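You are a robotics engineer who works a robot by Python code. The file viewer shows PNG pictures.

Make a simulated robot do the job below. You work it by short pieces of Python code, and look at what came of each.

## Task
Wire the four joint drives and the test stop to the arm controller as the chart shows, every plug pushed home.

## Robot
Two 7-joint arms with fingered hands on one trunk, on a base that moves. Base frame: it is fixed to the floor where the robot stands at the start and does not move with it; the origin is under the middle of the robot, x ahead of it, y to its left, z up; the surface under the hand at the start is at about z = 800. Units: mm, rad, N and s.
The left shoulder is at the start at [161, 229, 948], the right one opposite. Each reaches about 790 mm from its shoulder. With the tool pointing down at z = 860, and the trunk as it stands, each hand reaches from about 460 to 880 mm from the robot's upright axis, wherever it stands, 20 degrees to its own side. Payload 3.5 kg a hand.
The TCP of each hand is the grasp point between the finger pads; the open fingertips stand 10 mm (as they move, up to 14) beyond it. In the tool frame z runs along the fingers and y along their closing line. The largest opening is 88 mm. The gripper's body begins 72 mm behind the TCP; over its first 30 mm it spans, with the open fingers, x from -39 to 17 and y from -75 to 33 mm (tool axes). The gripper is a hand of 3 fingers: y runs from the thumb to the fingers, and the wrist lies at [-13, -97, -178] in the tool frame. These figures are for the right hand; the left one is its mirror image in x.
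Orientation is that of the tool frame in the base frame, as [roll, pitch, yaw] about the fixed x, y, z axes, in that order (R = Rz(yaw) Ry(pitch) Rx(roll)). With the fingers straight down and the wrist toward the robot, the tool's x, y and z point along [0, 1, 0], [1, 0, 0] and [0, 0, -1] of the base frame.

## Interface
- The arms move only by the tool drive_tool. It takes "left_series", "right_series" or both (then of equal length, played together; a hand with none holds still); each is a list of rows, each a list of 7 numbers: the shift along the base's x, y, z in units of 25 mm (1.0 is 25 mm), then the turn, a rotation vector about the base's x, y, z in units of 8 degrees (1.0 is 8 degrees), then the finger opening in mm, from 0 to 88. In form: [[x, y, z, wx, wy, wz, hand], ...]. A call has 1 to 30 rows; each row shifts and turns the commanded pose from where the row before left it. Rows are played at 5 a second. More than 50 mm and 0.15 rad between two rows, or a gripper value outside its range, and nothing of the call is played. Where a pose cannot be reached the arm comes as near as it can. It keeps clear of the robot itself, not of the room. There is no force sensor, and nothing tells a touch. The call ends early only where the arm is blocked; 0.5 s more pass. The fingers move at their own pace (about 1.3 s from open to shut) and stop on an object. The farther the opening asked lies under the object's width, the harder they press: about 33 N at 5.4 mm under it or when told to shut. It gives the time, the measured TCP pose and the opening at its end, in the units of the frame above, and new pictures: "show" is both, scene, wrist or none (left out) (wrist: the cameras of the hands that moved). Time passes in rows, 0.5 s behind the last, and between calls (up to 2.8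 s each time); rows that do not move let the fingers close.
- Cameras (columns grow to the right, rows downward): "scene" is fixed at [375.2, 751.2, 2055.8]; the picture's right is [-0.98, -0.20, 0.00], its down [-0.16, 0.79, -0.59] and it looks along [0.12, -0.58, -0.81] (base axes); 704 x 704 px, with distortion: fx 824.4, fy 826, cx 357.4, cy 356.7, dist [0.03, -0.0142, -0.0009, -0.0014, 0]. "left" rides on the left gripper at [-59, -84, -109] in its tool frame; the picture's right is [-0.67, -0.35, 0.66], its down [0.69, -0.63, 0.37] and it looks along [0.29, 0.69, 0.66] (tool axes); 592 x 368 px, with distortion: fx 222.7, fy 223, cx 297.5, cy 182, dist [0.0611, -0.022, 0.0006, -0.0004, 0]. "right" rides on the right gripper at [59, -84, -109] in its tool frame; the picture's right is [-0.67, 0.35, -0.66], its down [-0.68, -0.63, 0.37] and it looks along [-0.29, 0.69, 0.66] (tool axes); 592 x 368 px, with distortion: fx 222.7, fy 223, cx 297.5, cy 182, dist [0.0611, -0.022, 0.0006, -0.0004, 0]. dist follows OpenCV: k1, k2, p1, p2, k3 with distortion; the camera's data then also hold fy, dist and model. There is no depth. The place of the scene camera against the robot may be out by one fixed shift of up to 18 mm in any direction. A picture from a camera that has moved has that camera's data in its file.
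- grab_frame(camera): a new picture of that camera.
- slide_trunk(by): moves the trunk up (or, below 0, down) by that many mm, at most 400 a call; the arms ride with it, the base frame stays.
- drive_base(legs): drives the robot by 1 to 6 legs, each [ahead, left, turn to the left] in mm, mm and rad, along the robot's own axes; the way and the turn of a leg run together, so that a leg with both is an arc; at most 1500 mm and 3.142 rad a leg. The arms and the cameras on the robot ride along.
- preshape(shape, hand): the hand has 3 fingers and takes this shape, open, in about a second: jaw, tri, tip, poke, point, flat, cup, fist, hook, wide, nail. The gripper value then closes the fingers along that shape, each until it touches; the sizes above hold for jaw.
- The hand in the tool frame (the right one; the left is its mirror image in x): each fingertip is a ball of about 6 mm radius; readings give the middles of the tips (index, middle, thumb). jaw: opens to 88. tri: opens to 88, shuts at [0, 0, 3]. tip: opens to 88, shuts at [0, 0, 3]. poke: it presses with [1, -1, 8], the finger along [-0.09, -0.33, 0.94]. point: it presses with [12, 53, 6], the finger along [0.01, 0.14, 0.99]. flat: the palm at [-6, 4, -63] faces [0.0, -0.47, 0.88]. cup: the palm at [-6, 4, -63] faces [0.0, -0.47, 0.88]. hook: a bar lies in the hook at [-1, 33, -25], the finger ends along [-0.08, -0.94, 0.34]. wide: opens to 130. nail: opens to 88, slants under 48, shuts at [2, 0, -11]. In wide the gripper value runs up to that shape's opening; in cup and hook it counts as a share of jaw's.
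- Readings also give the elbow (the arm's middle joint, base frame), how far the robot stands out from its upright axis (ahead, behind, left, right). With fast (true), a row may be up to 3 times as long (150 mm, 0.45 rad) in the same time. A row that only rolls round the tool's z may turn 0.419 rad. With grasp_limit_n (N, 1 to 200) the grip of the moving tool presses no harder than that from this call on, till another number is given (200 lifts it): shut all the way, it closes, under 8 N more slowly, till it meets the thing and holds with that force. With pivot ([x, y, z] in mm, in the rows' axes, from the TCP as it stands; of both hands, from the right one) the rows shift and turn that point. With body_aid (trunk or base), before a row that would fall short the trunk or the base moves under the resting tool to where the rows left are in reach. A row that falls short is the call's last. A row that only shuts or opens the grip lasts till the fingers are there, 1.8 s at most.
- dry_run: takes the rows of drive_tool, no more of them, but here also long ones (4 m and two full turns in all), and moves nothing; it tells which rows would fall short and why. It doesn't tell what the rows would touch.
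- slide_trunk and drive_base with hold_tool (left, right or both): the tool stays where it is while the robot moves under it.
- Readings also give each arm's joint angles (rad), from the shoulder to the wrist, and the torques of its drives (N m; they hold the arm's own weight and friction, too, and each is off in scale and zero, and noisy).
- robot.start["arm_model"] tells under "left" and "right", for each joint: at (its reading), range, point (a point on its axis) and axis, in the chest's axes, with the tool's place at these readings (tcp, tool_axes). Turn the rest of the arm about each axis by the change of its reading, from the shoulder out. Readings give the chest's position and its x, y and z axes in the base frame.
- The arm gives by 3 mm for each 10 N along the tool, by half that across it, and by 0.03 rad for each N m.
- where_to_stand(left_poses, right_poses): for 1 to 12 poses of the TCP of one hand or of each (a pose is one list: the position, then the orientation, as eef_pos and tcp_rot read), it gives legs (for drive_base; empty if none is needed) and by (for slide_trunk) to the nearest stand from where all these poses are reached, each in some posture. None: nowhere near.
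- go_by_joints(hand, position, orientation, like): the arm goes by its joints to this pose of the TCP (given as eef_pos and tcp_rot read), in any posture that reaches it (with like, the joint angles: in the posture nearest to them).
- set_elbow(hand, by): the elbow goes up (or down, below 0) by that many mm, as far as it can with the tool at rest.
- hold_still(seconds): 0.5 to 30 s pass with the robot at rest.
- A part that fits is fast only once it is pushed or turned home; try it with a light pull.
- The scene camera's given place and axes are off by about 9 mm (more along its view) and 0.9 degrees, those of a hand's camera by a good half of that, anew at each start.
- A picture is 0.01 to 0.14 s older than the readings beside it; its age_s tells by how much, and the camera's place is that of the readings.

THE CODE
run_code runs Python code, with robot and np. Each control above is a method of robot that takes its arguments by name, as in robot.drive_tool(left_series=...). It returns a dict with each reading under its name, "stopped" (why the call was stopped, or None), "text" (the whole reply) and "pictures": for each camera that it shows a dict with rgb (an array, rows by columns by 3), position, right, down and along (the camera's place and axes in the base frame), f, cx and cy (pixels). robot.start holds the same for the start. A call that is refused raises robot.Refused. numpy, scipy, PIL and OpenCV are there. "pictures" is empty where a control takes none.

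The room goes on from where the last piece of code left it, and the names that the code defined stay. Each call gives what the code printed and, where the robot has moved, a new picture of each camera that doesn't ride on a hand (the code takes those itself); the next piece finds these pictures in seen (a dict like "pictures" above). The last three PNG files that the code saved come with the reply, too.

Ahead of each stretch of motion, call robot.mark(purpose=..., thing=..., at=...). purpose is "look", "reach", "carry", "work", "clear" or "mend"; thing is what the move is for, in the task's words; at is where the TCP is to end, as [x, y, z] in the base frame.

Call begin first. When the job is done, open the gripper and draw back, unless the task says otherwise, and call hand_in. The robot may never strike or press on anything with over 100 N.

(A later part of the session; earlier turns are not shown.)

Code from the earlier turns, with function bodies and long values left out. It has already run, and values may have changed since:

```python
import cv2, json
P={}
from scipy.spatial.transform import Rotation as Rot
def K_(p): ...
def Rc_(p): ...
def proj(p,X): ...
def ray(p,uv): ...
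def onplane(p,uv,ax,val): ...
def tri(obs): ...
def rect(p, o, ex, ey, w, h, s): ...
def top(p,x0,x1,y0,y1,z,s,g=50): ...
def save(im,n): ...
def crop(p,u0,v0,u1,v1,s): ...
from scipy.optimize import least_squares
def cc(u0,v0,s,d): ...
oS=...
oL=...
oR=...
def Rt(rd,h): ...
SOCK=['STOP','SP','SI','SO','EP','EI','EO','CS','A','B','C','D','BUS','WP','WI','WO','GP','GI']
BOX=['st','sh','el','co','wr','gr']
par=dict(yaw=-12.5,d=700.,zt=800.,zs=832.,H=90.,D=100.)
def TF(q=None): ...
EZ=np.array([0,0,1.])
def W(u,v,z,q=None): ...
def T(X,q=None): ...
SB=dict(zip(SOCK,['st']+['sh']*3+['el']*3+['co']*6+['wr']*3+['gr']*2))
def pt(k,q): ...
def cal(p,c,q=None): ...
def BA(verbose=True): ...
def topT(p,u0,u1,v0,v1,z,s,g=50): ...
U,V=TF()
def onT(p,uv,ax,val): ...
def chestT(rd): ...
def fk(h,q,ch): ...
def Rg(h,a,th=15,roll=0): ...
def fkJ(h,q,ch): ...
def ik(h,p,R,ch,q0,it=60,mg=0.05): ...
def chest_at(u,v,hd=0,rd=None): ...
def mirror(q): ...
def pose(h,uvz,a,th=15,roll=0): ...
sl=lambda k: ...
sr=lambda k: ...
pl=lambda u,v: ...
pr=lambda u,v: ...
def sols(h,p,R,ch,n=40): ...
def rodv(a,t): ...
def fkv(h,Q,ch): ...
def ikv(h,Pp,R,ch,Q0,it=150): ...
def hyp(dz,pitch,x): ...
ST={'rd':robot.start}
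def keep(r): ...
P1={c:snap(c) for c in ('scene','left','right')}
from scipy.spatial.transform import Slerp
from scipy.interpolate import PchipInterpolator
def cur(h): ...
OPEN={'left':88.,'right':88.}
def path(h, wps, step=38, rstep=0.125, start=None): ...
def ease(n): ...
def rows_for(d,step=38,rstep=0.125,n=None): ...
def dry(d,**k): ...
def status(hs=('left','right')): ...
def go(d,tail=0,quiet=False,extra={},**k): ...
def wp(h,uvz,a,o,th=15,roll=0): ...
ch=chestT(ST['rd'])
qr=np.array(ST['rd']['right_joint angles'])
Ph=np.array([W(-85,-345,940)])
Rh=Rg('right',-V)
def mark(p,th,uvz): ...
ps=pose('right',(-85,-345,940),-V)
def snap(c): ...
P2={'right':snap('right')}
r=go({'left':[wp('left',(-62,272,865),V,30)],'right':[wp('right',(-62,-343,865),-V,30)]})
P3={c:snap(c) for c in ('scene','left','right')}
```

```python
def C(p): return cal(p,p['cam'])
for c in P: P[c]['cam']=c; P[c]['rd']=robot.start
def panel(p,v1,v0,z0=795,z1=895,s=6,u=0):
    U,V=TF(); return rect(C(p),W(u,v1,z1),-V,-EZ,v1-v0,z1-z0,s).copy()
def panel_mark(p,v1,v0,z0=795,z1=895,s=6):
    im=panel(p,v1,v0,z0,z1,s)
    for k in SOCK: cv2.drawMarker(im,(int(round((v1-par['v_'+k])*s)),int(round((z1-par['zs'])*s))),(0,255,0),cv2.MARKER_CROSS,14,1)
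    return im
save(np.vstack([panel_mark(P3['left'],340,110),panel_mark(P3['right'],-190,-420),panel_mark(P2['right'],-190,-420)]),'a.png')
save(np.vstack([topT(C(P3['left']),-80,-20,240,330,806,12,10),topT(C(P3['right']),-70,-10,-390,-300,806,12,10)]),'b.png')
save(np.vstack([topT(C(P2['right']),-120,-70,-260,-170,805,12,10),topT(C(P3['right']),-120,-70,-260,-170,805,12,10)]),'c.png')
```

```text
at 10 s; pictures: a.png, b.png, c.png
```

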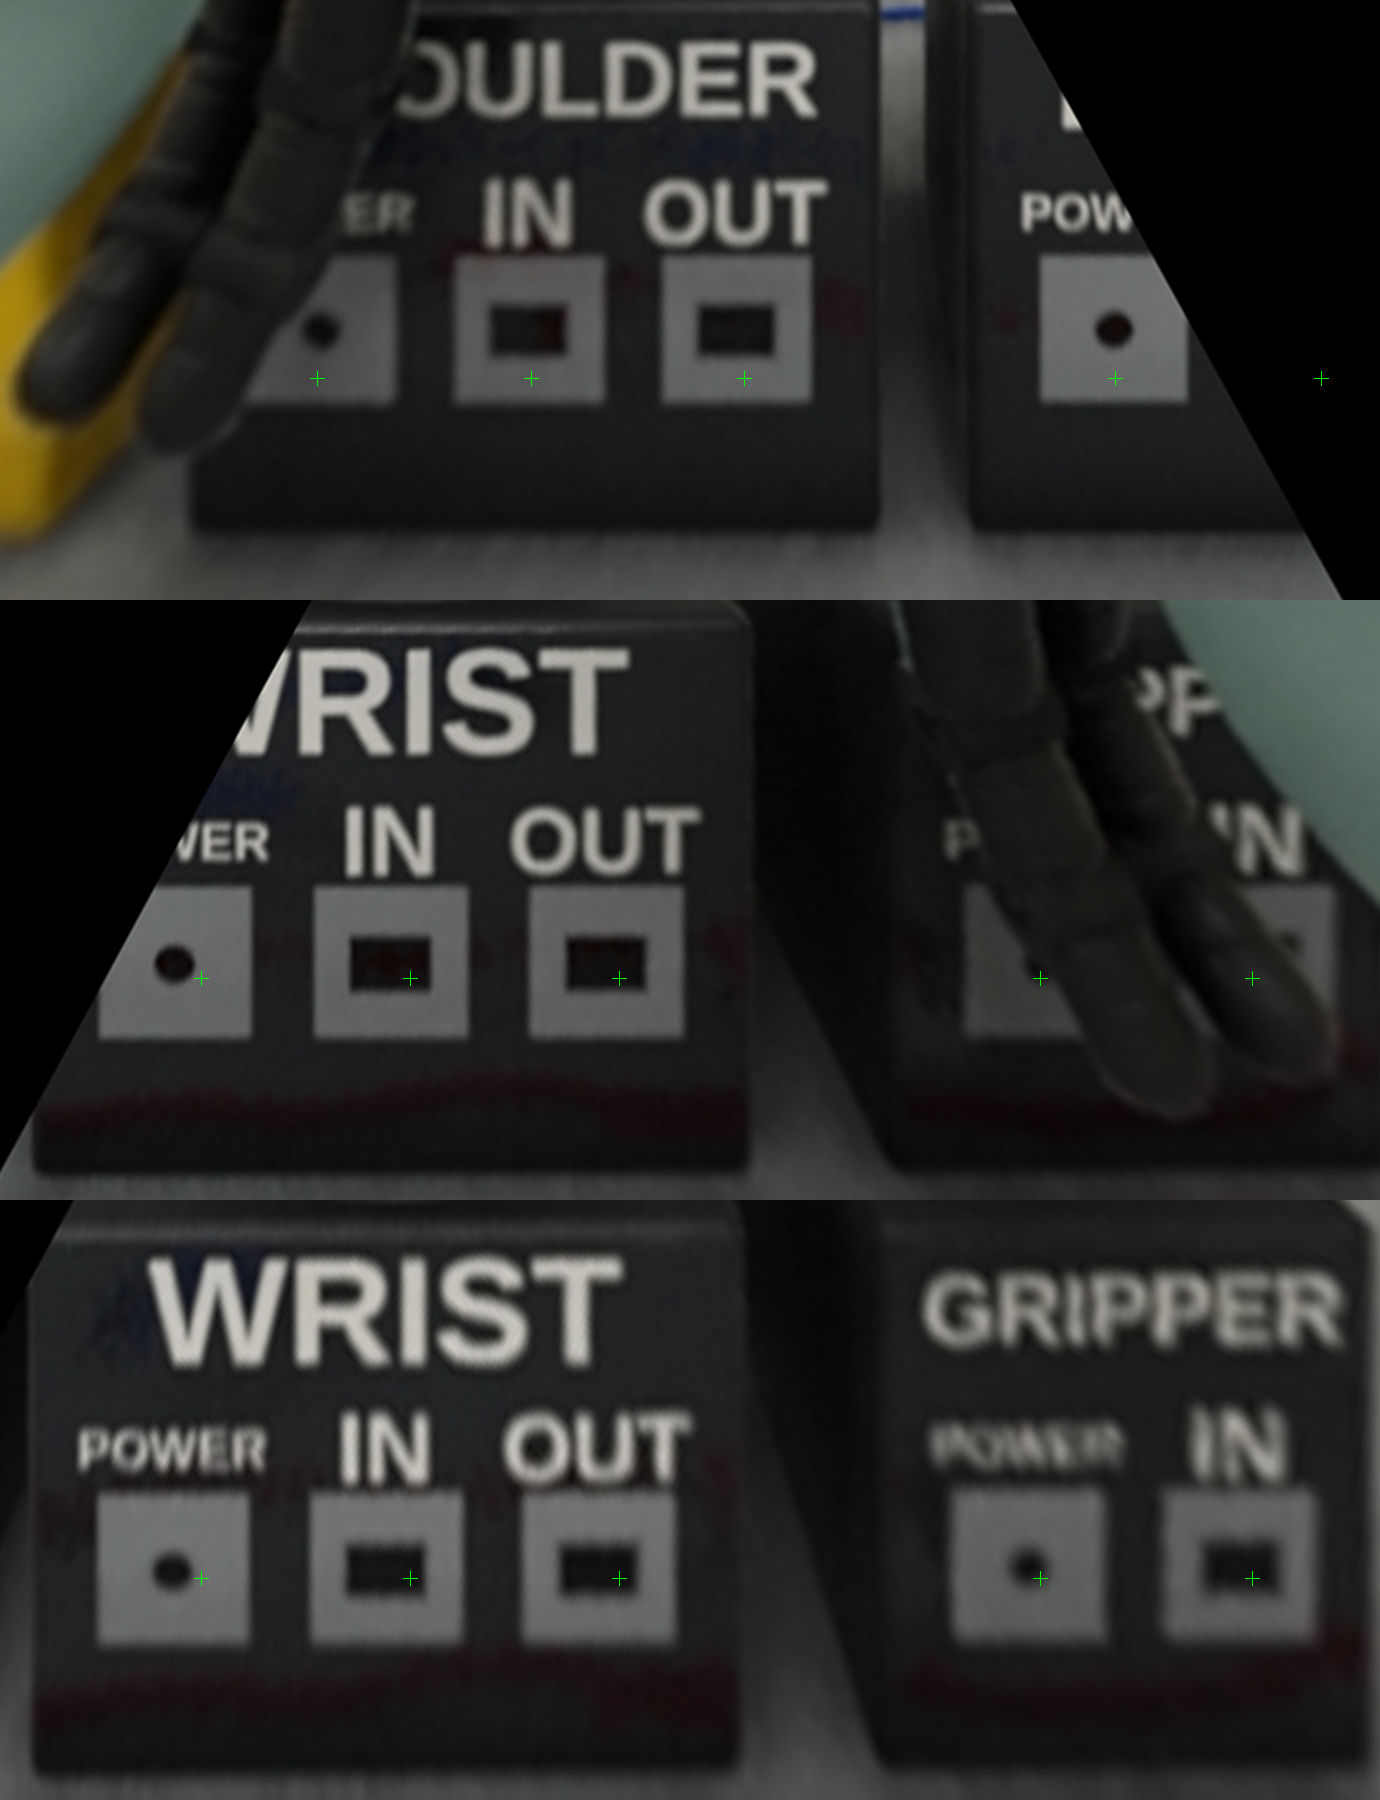

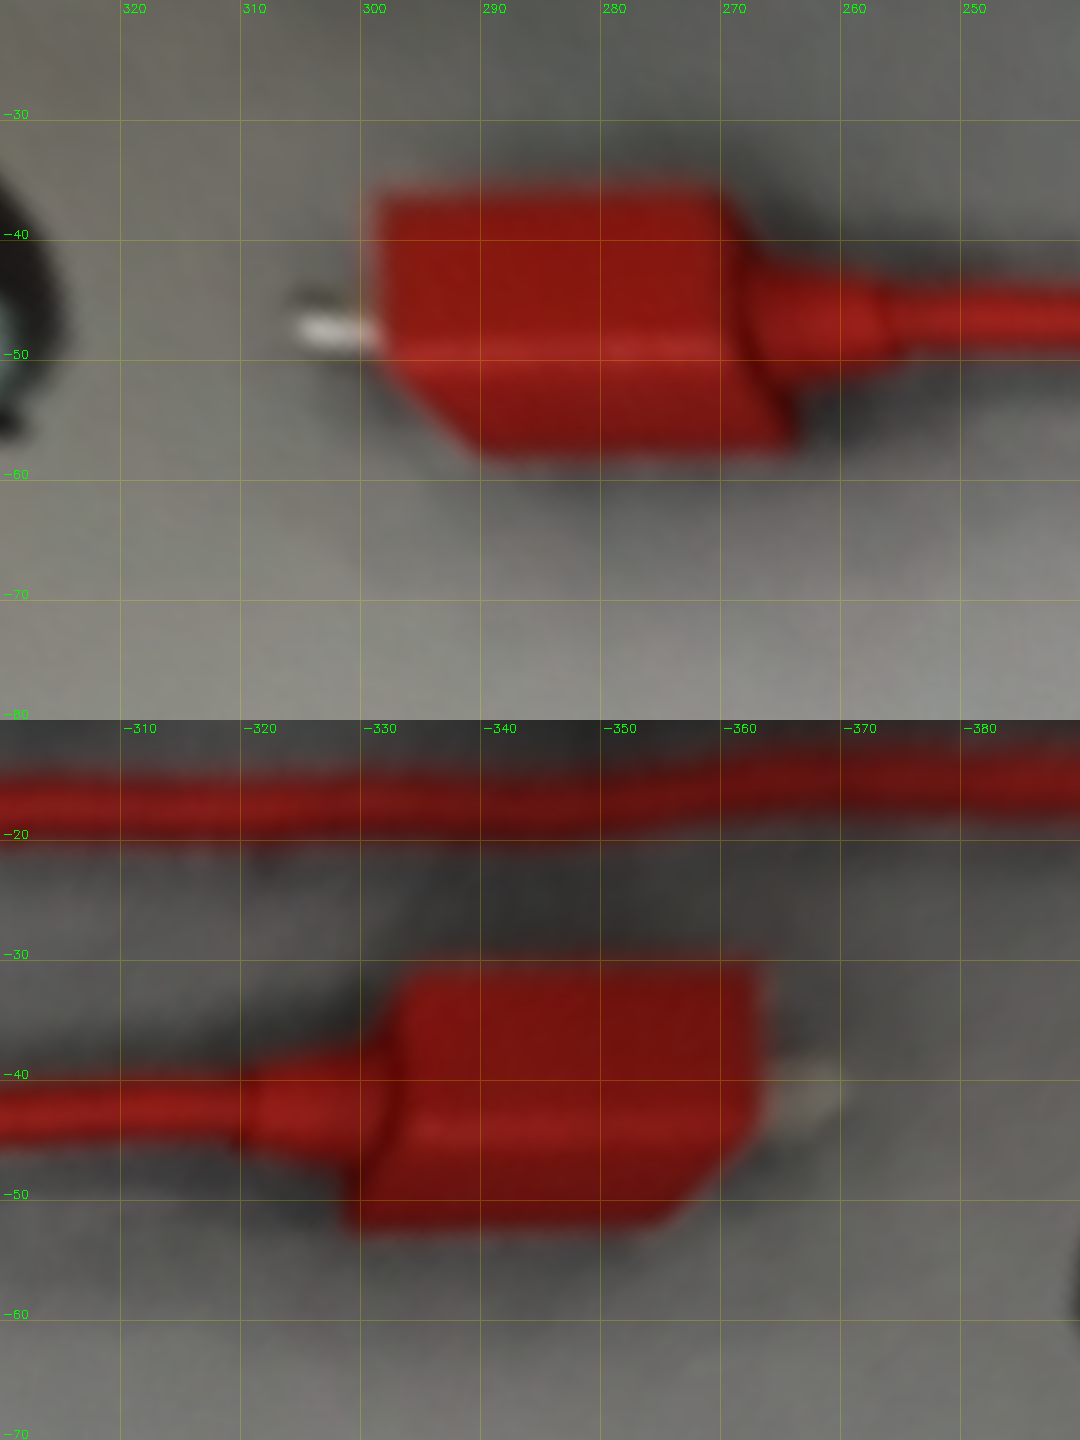

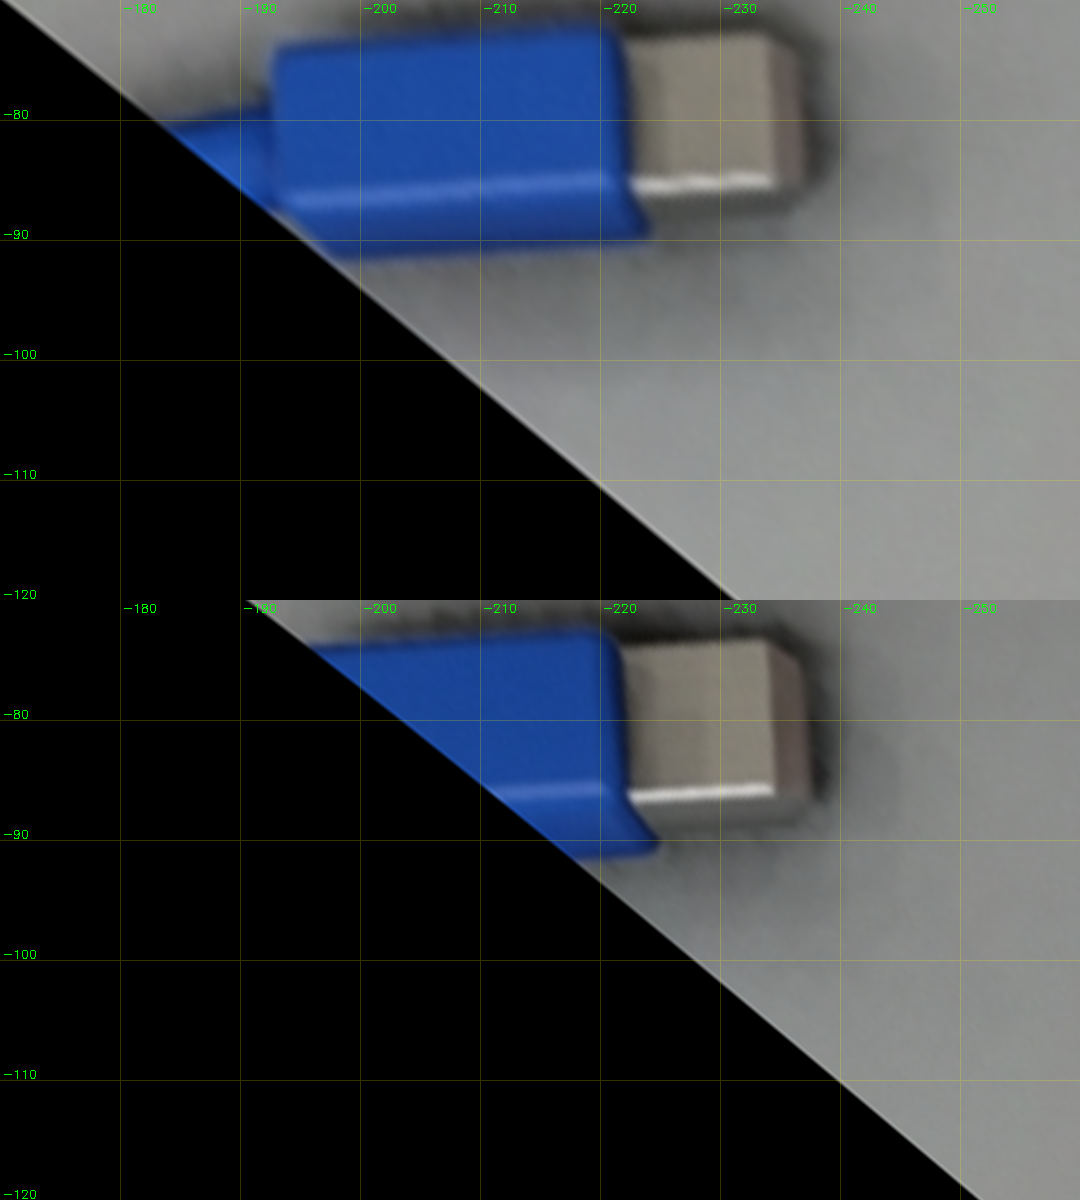

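```python
from scipy import ndimage as ndi
par['hp']=12.5
def plate(p,k,search=11,s=5,dbg=False):
    pc=C(p); U,V=TF(); v=par['v_'+k]; z=par['zs']; Rr=13+4+search; u=par[SB[k]+'_u']
    o=W(u,v+Rr,z+Rr)
    m=proj(pc,np.array([W(u,v+a,z+b) for a in(-13,13) for b in (-13,13)]))
    Hh,Ww=p['rgb'].shape[:2]
    im=rect(pc,o,-V,-EZ,2*Rr,2*Rr,s).astype(np.float32); g=im.mean(2) if k!='STOP' else im[...,2]
    n=int(15*s)*2+1; yy,xx=(np.mgrid[:n,:n]-n//2)/s
    tp=((abs(xx)<12.5)&(abs(yy)<12.5)).astype(np.float32)
    tp[(abs(xx)<6.5)&(abs(yy)<4.2) if k in('SI','SO','EI','EO','BUS','WI','WO','GI') else xx**2+yy**2<9]=0
    tp=cv2.GaussianBlur(tp,(0,0),s*.6)
    sc=cv2.matchTemplate(g,tp,cv2.TM_CCOEFF_NORMED); iy,ix=np.unravel_index(sc.argmax(),sc.shape); cx,cy=ix+n//2,iy+n//2
    if sc.max()<0.72: return None
    gs=cv2.GaussianBlur(g,(0,0),1.0); lines=[]; worst=0
    for (nx,ny) in ((-1,0),(0,-1),(1,0),(0,1)):
        ts=np.linspace(-9.5,9.5,20); ds=np.linspace(-2.6,2.6,53); pts=[]
        for t in ts:
            X=cx+s*(nx*(12.5+ds)-ny*t); Y=cy+s*(ny*(12.5+ds)+nx*t)
            pr=ndi.map_coordinates(gs,[Y,X],order=1,mode='nearest'); gr=np.clip(-np.gradient(pr),0,None)
            if gr.max()<=0: continue
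            w=np.clip(gr-0.4*gr.max(),0,None); pts.append((t,(w*ds).sum()/w.sum()))
        pts=np.array(pts)
        if len(pts)<12: return None
        f=least_squares(lambda x:x[0]+x[1]*pts[:,0]-pts[:,1],[np.median(pts[:,1]),0],loss='cauchy',f_scale=.1)
        worst=max(worst,np.median(abs(f.fun)))
        a=np.array([nx*(12.5+f.x[0]),ny*(12.5+f.x[0]),1]); b=a+np.array([nx*f.x[1]-ny,ny*f.x[1]+nx,0]); lines.append(np.cross(a,b))
    if worst>0.25: return None
    out={}
    for i in range(4):
        c=np.cross(lines[i],lines[(i+1)%4]); c=c[:2]/c[2]+np.array([cx,cy])/s
        uv=proj(pc,o-V*c[0]-EZ*c[1])
        if not(1<uv[0]<Ww-2 and 1<uv[1]<Hh-2): return None
        out[f'{k}#{i}']=uv
    return out
_pt0=pt
def pt(k,q):
    if '#' in k:
        n,i=k.split('#'); a,b=[(1,1),(-1,1),(-1,-1),(1,-1)][int(i)]
        return W(q[SB[n]+'_u'],q['v_'+n]+a*q['hp'],q['zs']+b*q['hp'],q)
    return _pt0(k,q)
def plates(p,search=11,maxd=330):
    ob={}
    for k in SOCK:
        X=pt(k,par); uv=proj(C(p),X)
        if np.linalg.norm(X-p['position'])<maxd and -5<uv[0]<597 and -5<uv[1]<373:
            o=plate(p,k,search)
            if o: ob.update(o)
    return ob
PL=[]
for p in (P2['right'],P3['left'],P3['right']):
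    ob=plates(p); print(p['cam'],sorted({k.split('#')[0] for k in ob})); PL.append((p,ob))
save(np.hstack([crop(P3['left'],240,150,350,290,7),crop(P3['right'],250,150,360,290,7)]),'a.png')
for h in ('left','right'):
    p=P3[h]; R,t=Rt(p['rd'],h); print(h,proj(p,np.array(p['rd'][h+'_fingertips'])@R.T+t),(p['position']-t)@R,Rc_(p)@R)
```

```text
right ['GP', 'WO', 'WP']
left ['SI', 'SO']
right ['WI', 'WO']
left [[303.14 197.86]
 [290.15 209.38]
 [322.5  250.62]] [ -56.19  -82.42 -109.59] [[-0.67 -0.35  0.66]
 [ 0.68 -0.63  0.37]
 [ 0.29  0.69  0.66]]
right [[297.67 196.89]
 [308.99 209.69]
 [277.61 252.18]] [  58.71  -84.13 -107.65] [[-0.67  0.35 -0.66]
 [-0.69 -0.63  0.36]
 [-0.29  0.69  0.66]]
at 10 s; pictures: a.png
```

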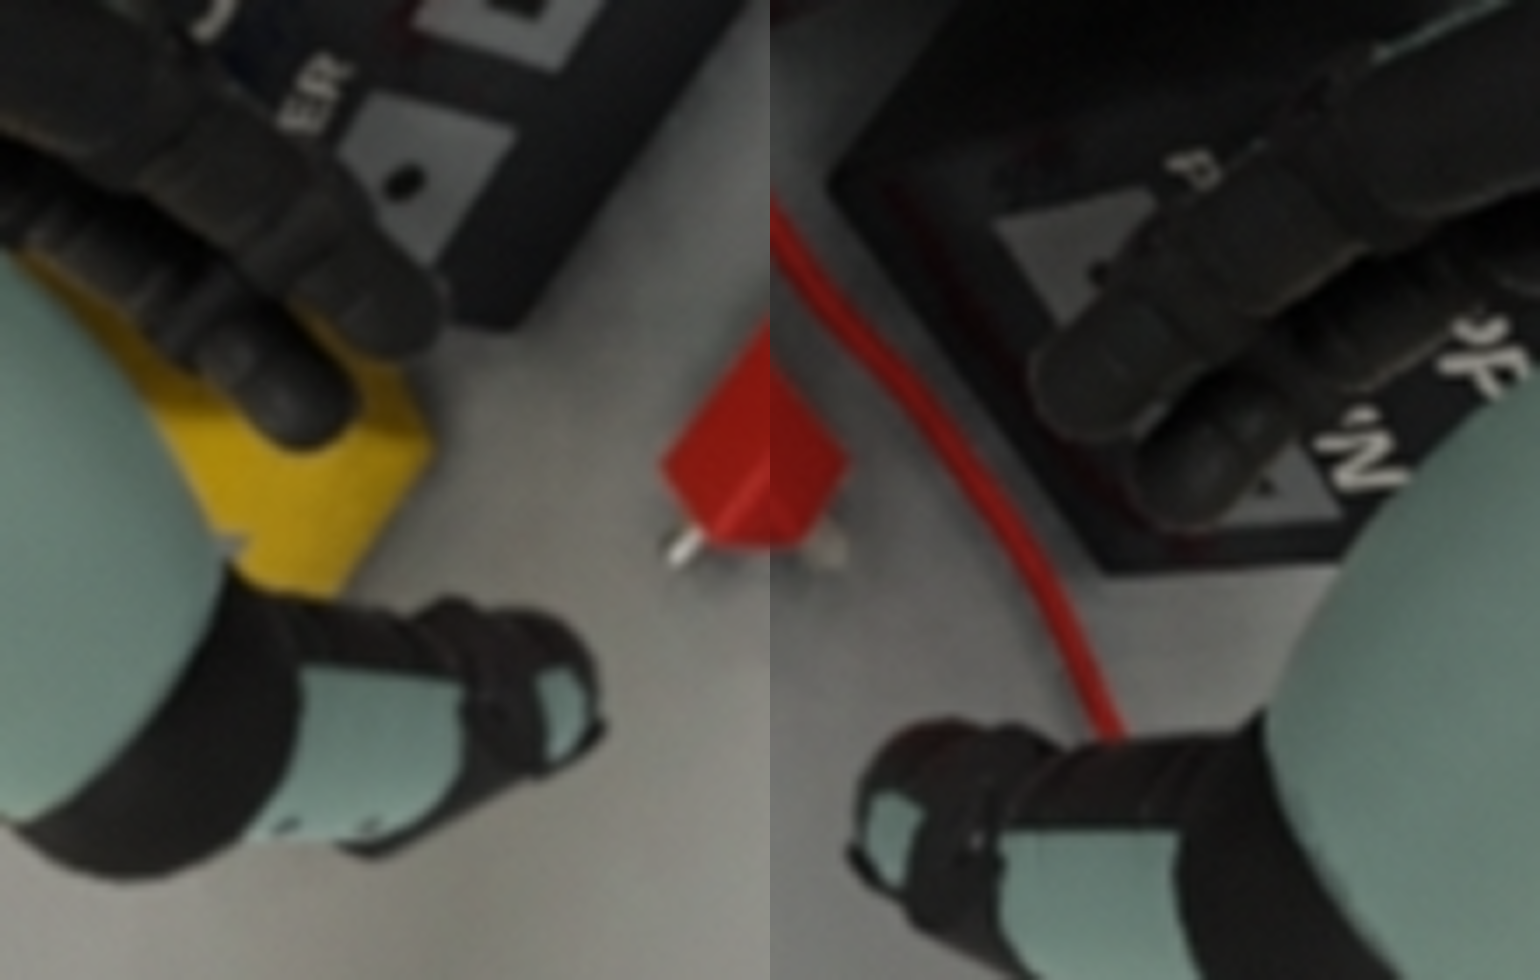

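```python
P1['left']['rd']=P1['left']['rd'] if 'left_eef_pos' in P1['left']['rd'] else None
for p in (P['left'],P3['left'],P['right'],P2['right'],P3['right']):
    h=p['cam']; R,t=Rt(p['rd'],h); Rf,pf,_=fk(h,p['rd'][h+'_joint angles'],chestT(p['rd']))
    print(h,((p['position']-t)@R).round(2),np.degrees(Rot.from_matrix(R.T@Rc_(p).T).as_euler('xyz')).round(2),'fk',((p['position']-pf)@Rf).round(2),np.degrees(Rot.from_matrix(Rf.T@Rc_(p).T).as_euler('xyz')).round(2))
for i in range(3):
    r=robot.grab_frame(camera='left'); print(r['pictures']['left']['position'],r['pictures']['left']['along'],r['taken'] if 'taken' in r else '')
print(r['text'])
print(P3['left']['position'], ST['rd']['left_eef_pos'])
```

```text
left [ -57.57  -83.49 -108.72] [  29.    -41.01 -152.53] fk [ -58.31  -78.46 -105.04] [  28.65  -40.93 -152.37]
left [ -56.19  -82.42 -109.59] [  29.03  -41.03 -152.62] fk [ -58.98  -77.94 -107.87] [  28.64  -40.85 -152.21]
right [  57.55  -83.11 -107.54] [ 28.89  40.91 152.46] fk [  57.03  -79.9  -104.99] [ 28.66  40.87 152.43]
right [  58.09  -82.54 -107.81] [ 28.93  41.1  152.41] fk [  57.07  -78.04 -105.28] [ 28.6   40.92 152.23]
right [  58.71  -84.13 -107.65] [ 28.86  41.06 152.49] fk [  57.83  -79.17 -104.99] [ 28.56  40.88 152.16]
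[565.3  60.6 958.2] [ 0.78  0.27 -0.57] 
[565.3  60.6 958.2] [ 0.78  0.27 -0.57] 
[565.3  60.6 958.2] [ 0.78  0.27 -0.57] 
taken
[565.3  60.6 958.2] [664.6, 120.9, 866.2]
at 10 s; pictures: none, as the robot has not moved
```

```python
TIPS=[(P3['left'],cc(240,150,7,{0:(385,303),1:(302,395),2:(535,672)})),(P3['right'],cc(250,150,7,{0:(320,385),1:(420,475),2:(150,785)}))]
MG={'left':np.array([-57.2,-83.1,-109.0]),'right':np.array([58.1,-83.3,-107.7])}
MR={h:Rot.from_matrix([Rt(p['rd'],h)[0].T@Rc_(p).T for p in ps]).mean().as_matrix() for h,ps in (('left',(P['left'],P3['left'])),('right',(P['right'],P2['right'],P3['right'])))}
def fuse(p):
    # average the camera place with that from the TCP reading
    if p['cam']=='scene' or p.get('fused'): return p
    h=p['cam']; R,t=Rt(p['rd'],h); p['raw']=(p['position'].copy(),Rc_(p).copy())
    p['position']=(p['position']+t+R@MG[h])/2
    Rm=Rot.from_matrix([Rc_(p).T,R@MR[h]]).mean().as_matrix(); p['right'],p['down'],p['along']=Rm.T; p['fused']=True; return p
for p in (P['left'],P3['left'],P['right'],P2['right'],P3['right']): fuse(p)
def off(p,d):
    p=dict(p); p['position']=p['position']+d[:3]; R=cv2.Rodrigues(np.radians(d[3:]))[0]@Rc_(p).T; p['right'],p['down'],p['along']=R.T; return p
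def toolcam(h,q=None):
    # camera as seen from the tool frame
    p=dict(P[h]); p['position']=MG[h].copy(); p['right'],p['down'],p['along']=MR[h].T; return cal(p,h,q)
OBS=[(P['scene'],'scene',oS,0.6),(P['left'],'left',oL,0.7),(P['right'],'right',oR,0.7)]+[(p,p['cam'],ob,0.25) for p,ob in PL]
for k in ('st_w','sh_w'): par.pop(k,None)
def BA(verbose=True):
    keys=list(par); nk=len(keys); no=len(OBS)
    def res(x,out=False):
        q=dict(zip(keys,x[:nk])); D=x[nk:].reshape(no,6); r=[]; o=[]
        cache={}
        for (p,c,ob,sg),d in zip(OBS,D):
            for k in ob:
                if k not in cache: cache[k]=pt(k,q)
            e=proj(off(cal(p,c,q),d),np.array([cache[k] for k in ob]))-np.array(list(ob.values())); r+=list(e.ravel()/sg); o.append(e)
            r+=list(d[:3]/.5)+list(d[3:]/.07)
        for p,ob in TIPS:
            h=p['cam']; e=proj(toolcam(h,q),np.array([p['rd'][h+'_fingertips'][i] for i in ob]))-np.array(list(ob.values())); r+=list(e.ravel()/1.0); o.append(e)
        if out: return o
        for c,(s1,s2) in dict(scene=(12,.7),left=(3.5,.4),right=(3.5,.4)).items():
            r+=[q[f'{c}{i}']/s1 for i in range(3)]+[q[f'{c}{i}']/s2 for i in range(3,6)]
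        r+=[(q['zt']-800)/1.5,(q['zs']-q['zt']-34.1)/.2]+[q[b+'_u']/0.1 for b in BOX]
        for a,b in zip(SOCK[:-1],SOCK[1:]):
            if SB[a]==SB[b]: r.append((q['v_'+a]-q['v_'+b]-q['pitch'])/0.03)
        return np.array(r)
    x0=np.r_[[par[k] for k in keys],np.concatenate([o[0].get('d',np.zeros(6)) for o in OBS])]
    s=least_squares(res,x0,loss='soft_l1',f_scale=2,max_nfev=25)
    par.update(zip(keys,s.x[:nk])); D=s.x[nk:].reshape(no,6); E=res(s.x,True)
    for (p,c,ob,sg),e,d in zip(OBS,E,D):
        p['d']=d
        if verbose: print(c,len(ob),'rms',np.sqrt((e**2).mean()).round(2),'d',d.round(2))
    if verbose: print('tips',[e.round(1).tolist() for e in E[no:]])
    print({k:round(float(v),2) for k,v in par.items() if k[-1] not in 'xyzu' })
par['pitch']=35.
BA()
def C(p):
    pc=cal(p,p['cam']); return off(pc,p['d']) if 'd' in p else pc
for it in range(2):
    OBS=OBS[:3]+[(p,p['cam'],plates(p,4),0.25) for p,_ in PL]; BA(it==1)
```

```text
scene 47 rms 0.4 d [ 0.01 -0.01 -0.03 -0.   -0.   -0.01]
left 30 rms 0.39 d [ 0.23  0.06  0.03 -0.   -0.03  0.02]
right 28 rms 0.54 d [ 0.18 -0.19  0.03 -0.01 -0.03 -0.03]
right 12 rms 0.15 d [-0.05 -0.44 -0.05 -0.02  0.01 -0.02]
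left 8 rms 0.15 d [-0.25 -0.71 -0.09  0.02  0.03 -0.  ]
right 8 rms 0.11 d [-0.07  0.33 -0.13  0.02  0.02  0.01]
tips [[[1.7, 0.3], [0.6, -1.1], [-1.5, -0.1]], [[-0.2, -2.4], [-2.2, -1.6], [1.4, 3.0]]]
{'yaw': -13.62, 'd': 681.91, 'zt': 801.32, 'zs': 835.18, 'H': 87.23, 'D': 97.25, 'v_STOP': 362.36, 'v_SP': 281.26, 'v_SI': 246.91, 'v_SO': 212.57, 'v_EP': 151.16, 'v_EI': 116.82, 'v_EO': 82.48, 'v_CS': 16.72, 'v_A': -17.62, 'v_B': -51.96, 'v_C': -86.3, 'v_D': -120.64, 'v_BUS': -154.99, 'v_WP': -219.68, 'v_WI': -254.02, 'v_WO': -288.37, 'v_GP': -357.88, 'v_GI': -392.22, 'st_l': 396.27, 'st_r': 327.5, 'sh_l': 303.71, 'sh_r': 189.53, 'el_l': 173.43, 'el_r': 59.78, 'co_l': 39.52, 'co_r': -177.41, 'wr_l': -197.21, 'wr_r': -311.65, 'gr_l': -334.91, 'gr_r': -415.72, 'scene0': -4.5, 'scene1': 0.84, 'scene2': 23.98, 'scene3': 0.01, 'scene4': 0.57, 'scene5': 0.93, 'left0': 3.57, 'left1': 3.22, 'left2': 2.1, 'left3': -0.13, 'left4': 0.01, 'left5': 0.16, 'right0': 0.82, 'right1': -2.77, 'right2': 11.54, 'right3': -0.12, 'right4': 0.13, 'right5': 0.06, 'hp': 12.25, 'pitch': 34.34}
{'yaw': -13.59, 'd': 681.66, 'zt': 801.35, 'zs': 835.22, 'H': 87.27, 'D': 97.27, 'v_STOP': 362.53, 'v_SP': 281.5, 'v_SI': 247.15, 'v_SO': 212.81, 'v_EP': 151.24, 'v_EI': 116.89, 'v_EO': 82.54, 'v_CS': 16.78, 'v_A': -17.57, 'v_B': -51.92, 'v_C': -86.27, 'v_D': -120.61, 'v_BUS': -154.96, 'v_WP': -219.74, 'v_WI': -254.09, 'v_WO': -288.44, 'v_GP': -357.97, 'v_GI': -392.32, 'st_l': 396.46, 'st_r': 327.66, 'sh_l': 303.86, 'sh_r': 189.6, 'el_l': 173.51, 'el_r': 59.83, 'co_l': 39.57, 'co_r': -177.43, 'wr_l': -197.23, 'wr_r': -311.7, 'gr_l': -334.97, 'gr_r': -415.81, 'scene0': -4.24, 'scene1': 1.24, 'scene2': 23.32, 'scene3': 0.02, 'scene4': 0.56, 'scene5': 0.9, 'left0': 3.68, 'left1': 2.82, 'left2': 1.81, 'left3': -0.22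, 'left4': -0.02, 'left5': 0.18, 'right0': 0.92, 'right1': -2.89, 'right2': 11.35, 'right3': -0.12, 'right4': 0.09, 'right5': 0.03, 'hp': 12.25, 'pitch': 34.35}
scene 47 rms 0.4 d [ 0.01 -0.01 -0.02 -0.   -0.   -0.01]
left 30 rms 0.4 d [ 0.21  0.17  0.15  0.01 -0.03  0.03]
right 28 rms 0.54 d [ 0.2  -0.18  0.1  -0.01 -0.04 -0.03]
right 16 rms 0.15 d [-0.02 -0.45 -0.01 -0.02  0.01 -0.02]
left 8 rms 0.15 d [-0.32  0.09 -0.15  0.01  0.03 -0.01]
right 8 rms 0.1 d [-0.09  0.37 -0.2   0.02  0.02  0.01]
tips [[[1.6, 0.4], [0.6, -0.9], [-1.6, 0.1]], [[-0.2, -2.2], [-2.2, -1.4], [1.4, 3.1]]]
{'yaw': -13.59, 'd': 681.63, 'zt': 801.36, 'zs': 835.23, 'H': 87.27, 'D': 97.27, 'v_STOP': 362.52, 'v_SP': 281.49, 'v_SI': 247.15, 'v_SO': 212.81, 'v_EP': 151.23, 'v_EI': 116.89, 'v_EO': 82.55, 'v_CS': 16.78, 'v_A': -17.57, 'v_B': -51.91, 'v_C': -86.25, 'v_D': -120.6, 'v_BUS': -154.94, 'v_WP': -219.74, 'v_WI': -254.08, 'v_WO': -288.42, 'v_GP': -357.96, 'v_GI': -392.3, 'st_l': 396.44, 'st_r': 327.65, 'sh_l': 303.85, 'sh_r': 189.59, 'el_l': 173.51, 'el_r': 59.83, 'co_l': 39.57, 'co_r': -177.42, 'wr_l': -197.22, 'wr_r': -311.68, 'gr_l': -334.96, 'gr_r': -415.79, 'scene0': -4.24, 'scene1': 1.26, 'scene2': 23.38, 'scene3': 0.02, 'scene4': 0.57, 'scene5': 0.9, 'left0': 3.68, 'left1': 2.82, 'left2': 1.82, 'left3': -0.22, 'left4': -0.02, 'left5': 0.18, 'right0': 0.92, 'right1': -2.89, 'right2': 11.34, 'right3': -0.12, 'right4': 0.09, 'right5': 0.02, 'hp': 12.25, 'pitch': 34.34}
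at 10 s; pictures: none, as the robot has not moved
```

```python
def tipview(p,rd,u0,v0,u1,v1,s=7,gam=0.6):
    h=p['cam']; im=crop(p,u0,v0,u1,v1,s); im=(255*(im/255.)**gam).astype(np.uint8); tc=toolcam(h)
    for t in rd[h+'_fingertips']:
        uv=proj(tc,np.array(t,float)); d=np.linalg.norm(np.array(t)-tc['position'])
        ax=(np.array(t)-tc['position'])/d; e1=np.cross(ax,[1,0,0]); e1/=np.linalg.norm(e1); e2=np.cross(ax,e1)
        cir=proj(tc,np.array(t)+6.2*(np.outer(np.cos(np.linspace(0,6.3,40)),e1)+np.outer(np.sin(np.linspace(0,6.3,40)),e2)))
        cv2.polylines(im,[((cir-[u0,v0]+.5)*s-.5).astype(np.int32)],True,(255,0,0),1)
    return im
P1['left']['cam']='left';P1['right']['cam']='right'
save(np.hstack([tipview(P1['left'],robot.start,240,145,370,330,6),tipview(P1['right'],robot.start,220,165,350,350,6)]),'a.png')
save(np.hstack([tipview(P3['left'],P3['left']['rd'],240,150,350,290),tipview(P3['right'],P3['right']['rd'],250,150,360,290)]),'b.png')
```

```text
at 10 s; pictures: a.png, b.png
```

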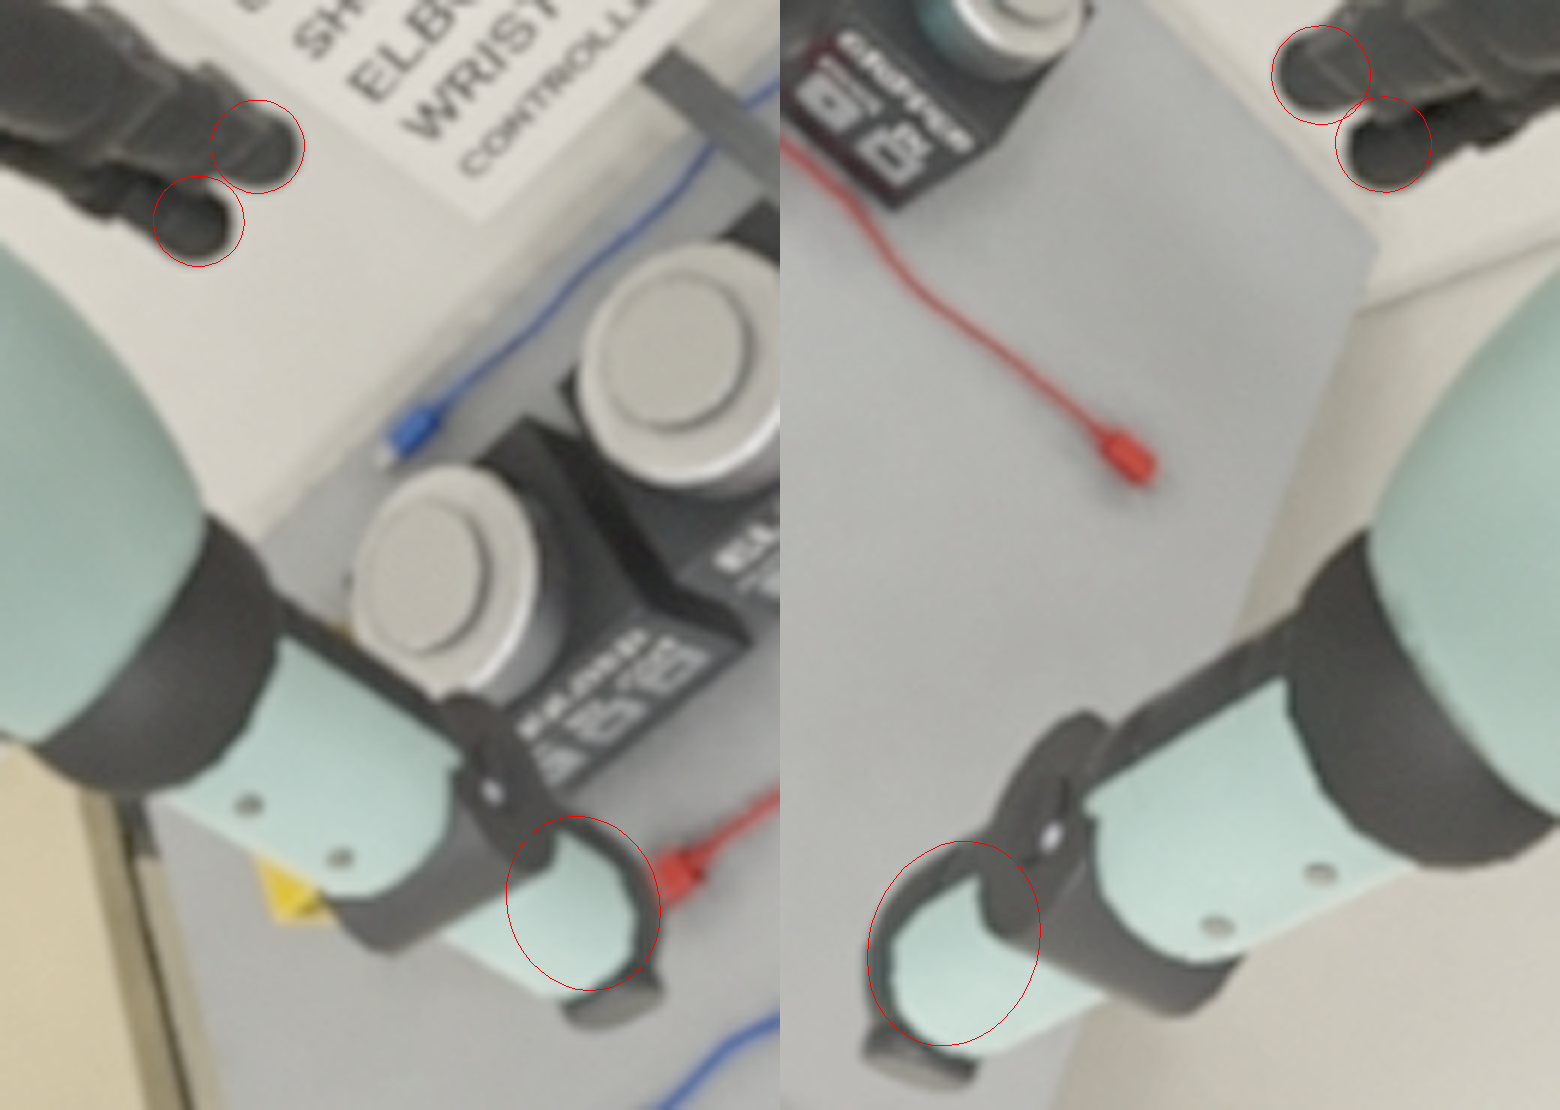

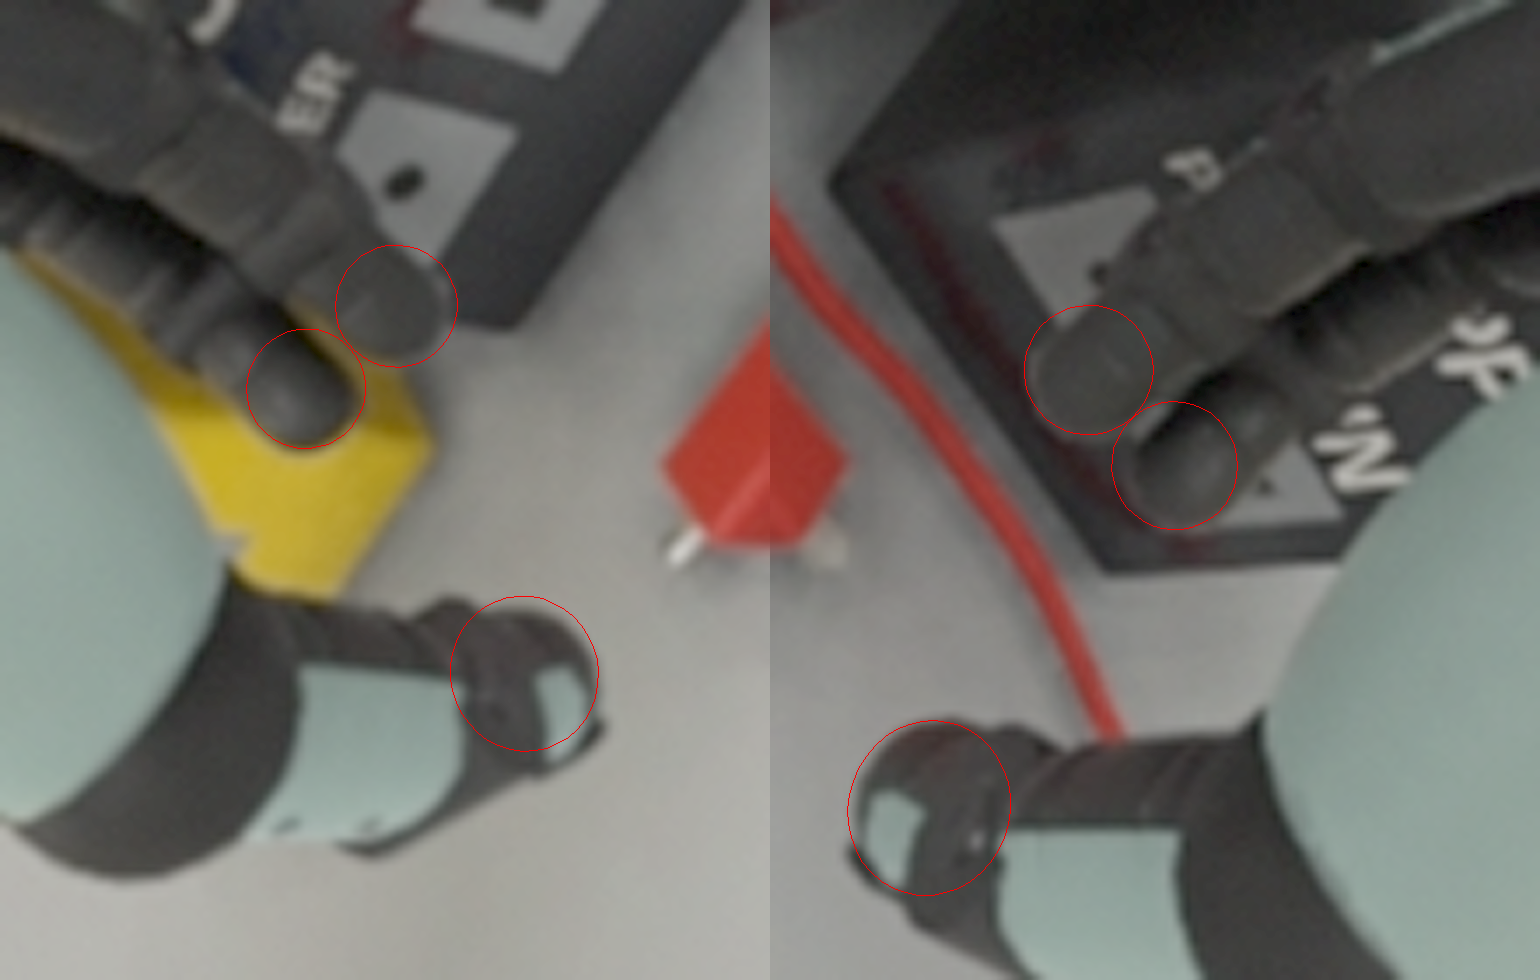

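```python
TIPS=[(P3['left'],cc(240,150,7,{0:(388,305),1:(302,393),2:(525,682)})),(P3['right'],cc(250,150,7,{0:(320,380),1:(415,472),2:(165,803)})),
      (P['left'],cc(240,145,6,{0:(250,148),1:(193,222),2:(582,905)})),(P['right'],cc(220,165,6,{0:(542,76),1:(608,146),2:(176,942)}))]
BA()
from scipy.spatial import ConvexHull
import itertools
def chroma(p,col):
    a=p['rgb'].astype(np.float32); r,g,b=a[...,0],a[...,1],a[...,2]
    return {'red':r-(g+b)/2,'blue':b-r,'yellow':(r+g)/2-b}[col], a.sum(2)/3
def bodyv(L,Wd,H,c=0.7):
    # plug frame: x along the plug, 0 at the body's front face; y across; z up
    vs=[]
    for sx,sy,sz in itertools.product((0,1),(-1,1),(-1,1)):
        for k in range(3):
            e=np.array([c,c,c]); e[k]=0
            vs.append([-(L-e[0]) if sx else -e[0],sy*(Wd/2-e[1]),sz*(H/2-e[2])])
    return np.array(vs)
def edges(p,pc,Xv,col,rng_=3.,mask=None):
    # returns (i,j,t,normal,target) samples along the outline
    ch,br=chroma(p,col); uv=proj(pc,Xv); hv=ConvexHull(uv).vertices; out=[]; ds=np.linspace(-rng_-1.5,rng_+1.5,41)
    for i,j in zip(hv,np.roll(hv,-1)):
        d=uv[j]-uv[i]; l=np.linalg.norm(d)
        if l<4: continue
        n=np.array([d[1],-d[0]])/l
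        for t in np.linspace(1.5/l,1-1.5/l,max(2,int(l/1.2))):
            x=uv[i]+t*d; xs=x+ds[:,None]*n
            if xs[:,0].min()<0 or xs[:,1].min()<0 or xs[:,0].max()>ch.shape[1]-1 or xs[:,1].max()>ch.shape[0]-1: continue
            if mask is not None and not mask(x): continue
            pr=ndi.map_coordinates(ch,[xs[:,1],xs[:,0]],order=3,prefilter=False); gr=-np.gradient(pr); k=gr[4:-4].argmax()+4
            dd=ds[1]-ds[0]; m=int(round(2/dd)); a,b=pr[max(k-m,0)],pr[min(k+m,40)]
            if a<35 or b>0.4*a+8: continue
            w=np.clip(gr-0.35*gr[k],0,None)*(abs(ds-ds[k])<2); out.append((i,j,t,n,x+n*(w*ds).sum()/w.sum()))
    return out
def fitmodel(views,f,x0,sig,col,its=(6,4,2.5,1.5),masks=None):
    # views: pictures; f(x,view index)->(camera, vertices)
    x=np.array(x0,float); x0=x.copy(); sig=np.array(sig,float)
    for rg in its:
        E=[edges(p,*f(x,i),col,rg,masks[i] if masks else None) for i,p in enumerate(views)]
        def res(x):
            r=[]
            for i,e in enumerate(E):
                uv=proj(*f(x,i)); r+=[((uv[a]*(1-t)+uv[b]*t)-y)@n/0.35 for a,b,t,n,y in e]
            return np.r_[r,(x-x0)/sig]
        s=least_squares(res,x,loss='cauchy' if rg<5 else 'soft_l1',f_scale=1.5); x=s.x
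    return x,E,np.sqrt(np.median(s.fun[:-len(x)]**2))*.35
def Rz(a): return Rot.from_euler('z',a,degrees=True).as_matrix()
def plugW(u,v,a,dims): # front face at (u,v); a = heading in the table frame (0 = into sockets, 90 = left)
    return bodyv(*dims)@Rz(a+par['yaw']).T+W(u,v,par['zt']+dims[2]/2)
def showfit(p,pc,Xv,E=None,s=9,pad=22,extra=None,gam=.75):
    uv=proj(pc,Xv); c=uv.mean(0); u0,v0=np.maximum((c-pad-22).astype(int),0); u1,v1=u0+2*pad+44,v0+2*pad+44
    im=np.zeros(((v1-v0)*s,(u1-u0)*s,3),np.uint8); x=crop(p,u0,v0,u1,v1,s); im[:x.shape[0],:x.shape[1]]=(255*(x/255.)**gam).astype(np.uint8)
    tr=lambda a:np.round((np.array(a)-[u0,v0]+.5)*s-.5).astype(np.int32)
    cv2.polylines(im,[tr(uv[ConvexHull(uv).vertices])],True,(0,255,0),1)
    for e in E or []: cv2.circle(im,tuple(map(int,tr(e[4]))),2,(255,255,0),-1)
    for X in extra or []:
        w=proj(pc,X); cv2.polylines(im,[tr(w[ConvexHull(w).vertices])],True,(0,255,255),1)
    return im
vw=[P2['right'],P3['right'],P3['left']]
f=lambda x,i:(C(vw[i]),plugW(*(x[:3] if i<2 else x[3:6]),x[6:9]))
x,E,e=fitmodel(vw,f,[-40,-354,-90,-50,290,90,28,14,14],[10,10,10,10,10,10,5,5,5],'red'); print(x,e); xr=x
save(np.hstack([showfit(p,*f(x,i),E[i],s=6) for i,p in enumerate(vw)]),'a.png')
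vw2=[P2['right'],P3['right']]
f2=lambda x,i:(C(vw2[i]),plugW(*x[:3],x[3:6]))
x,E,e=fitmodel(vw2,f2,[-80,-218,-87,28,14,10],[10,10,10,5,5,5],'blue',its=(10,8,6,4,2.5,1.5)); print(x,e)
save(np.hstack([showfit(p,*f2(x,i),E[i],s=5,pad=50) for i,p in enumerate(vw2)]),'b.png')
```

```text
scene 47 rms 0.4 d [ 0.01 -0.01 -0.03 -0.   -0.   -0.01]
left 30 rms 0.4 d [ 0.22  0.19  0.16  0.01 -0.03  0.03]
right 28 rms 0.54 d [ 0.21 -0.2   0.09 -0.01 -0.04 -0.03]
right 16 rms 0.15 d [-0.03 -0.43 -0.04 -0.02  0.02 -0.02]
left 8 rms 0.15 d [-0.32  0.07 -0.09  0.01  0.03 -0.01]
right 8 rms 0.1 d [-0.1   0.37 -0.2   0.02  0.02  0.01]
tips [[[0.7, 0.5], [0.1, -0.3], [-0.6, -0.8]], [[0.3, -1.3], [-1.0, -0.8], [-0.2, 0.9]], [[0.8, 0.0], [0.5, 0.1], [-0.4, 0.3]], [[0.3, -0.1], [-0.4, -0.2], [0.5, 0.3]]]
{'yaw': -13.6, 'd': 681.75, 'zt': 801.01, 'zs': 834.87, 'H': 87.24, 'D': 97.22, 'v_STOP': 362.4, 'v_SP': 281.41, 'v_SI': 247.09, 'v_SO': 212.78, 'v_EP': 151.2, 'v_EI': 116.88, 'v_EO': 82.56, 'v_CS': 16.8, 'v_A': -17.52, 'v_B': -51.83, 'v_C': -86.15, 'v_D': -120.47, 'v_BUS': -154.78, 'v_WP': -219.64, 'v_WI': -253.96, 'v_WO': -288.27, 'v_GP': -357.77, 'v_GI': -392.08, 'st_l': 396.31, 'st_r': 327.54, 'sh_l': 303.76, 'sh_r': 189.55, 'el_l': 173.47, 'el_r': 59.86, 'co_l': 39.61, 'co_r': -177.29, 'wr_l': -197.08, 'wr_r': -311.52, 'gr_l': -334.78, 'gr_r': -415.61, 'scene0': -4.52, 'scene1': 1.4, 'scene2': 24.4, 'scene3': 0.02, 'scene4': 0.57, 'scene5': 0.91, 'left0': 3.98, 'left1': 2.6, 'left2': 2.32, 'left3': -0.24, 'left4': 0.01, 'left5': 0.2, 'right0': 0.56, 'right1': -3.01, 'right2': 11.69, 'right3': -0.14, 'right4': 0.1, 'right5': 0.03, 'hp': 12.24, 'pitch': 34.32}
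[ -39.83 -353.77  -88.92  -51.48  285.7    91.22   26.94   13.38   12.77] 0.11189613190255507
[ -77.15 -220.69  -86.57   32.25   17.09    3.93] 0.2791955583732299
at 10 s; pictures: a.png, b.png
```

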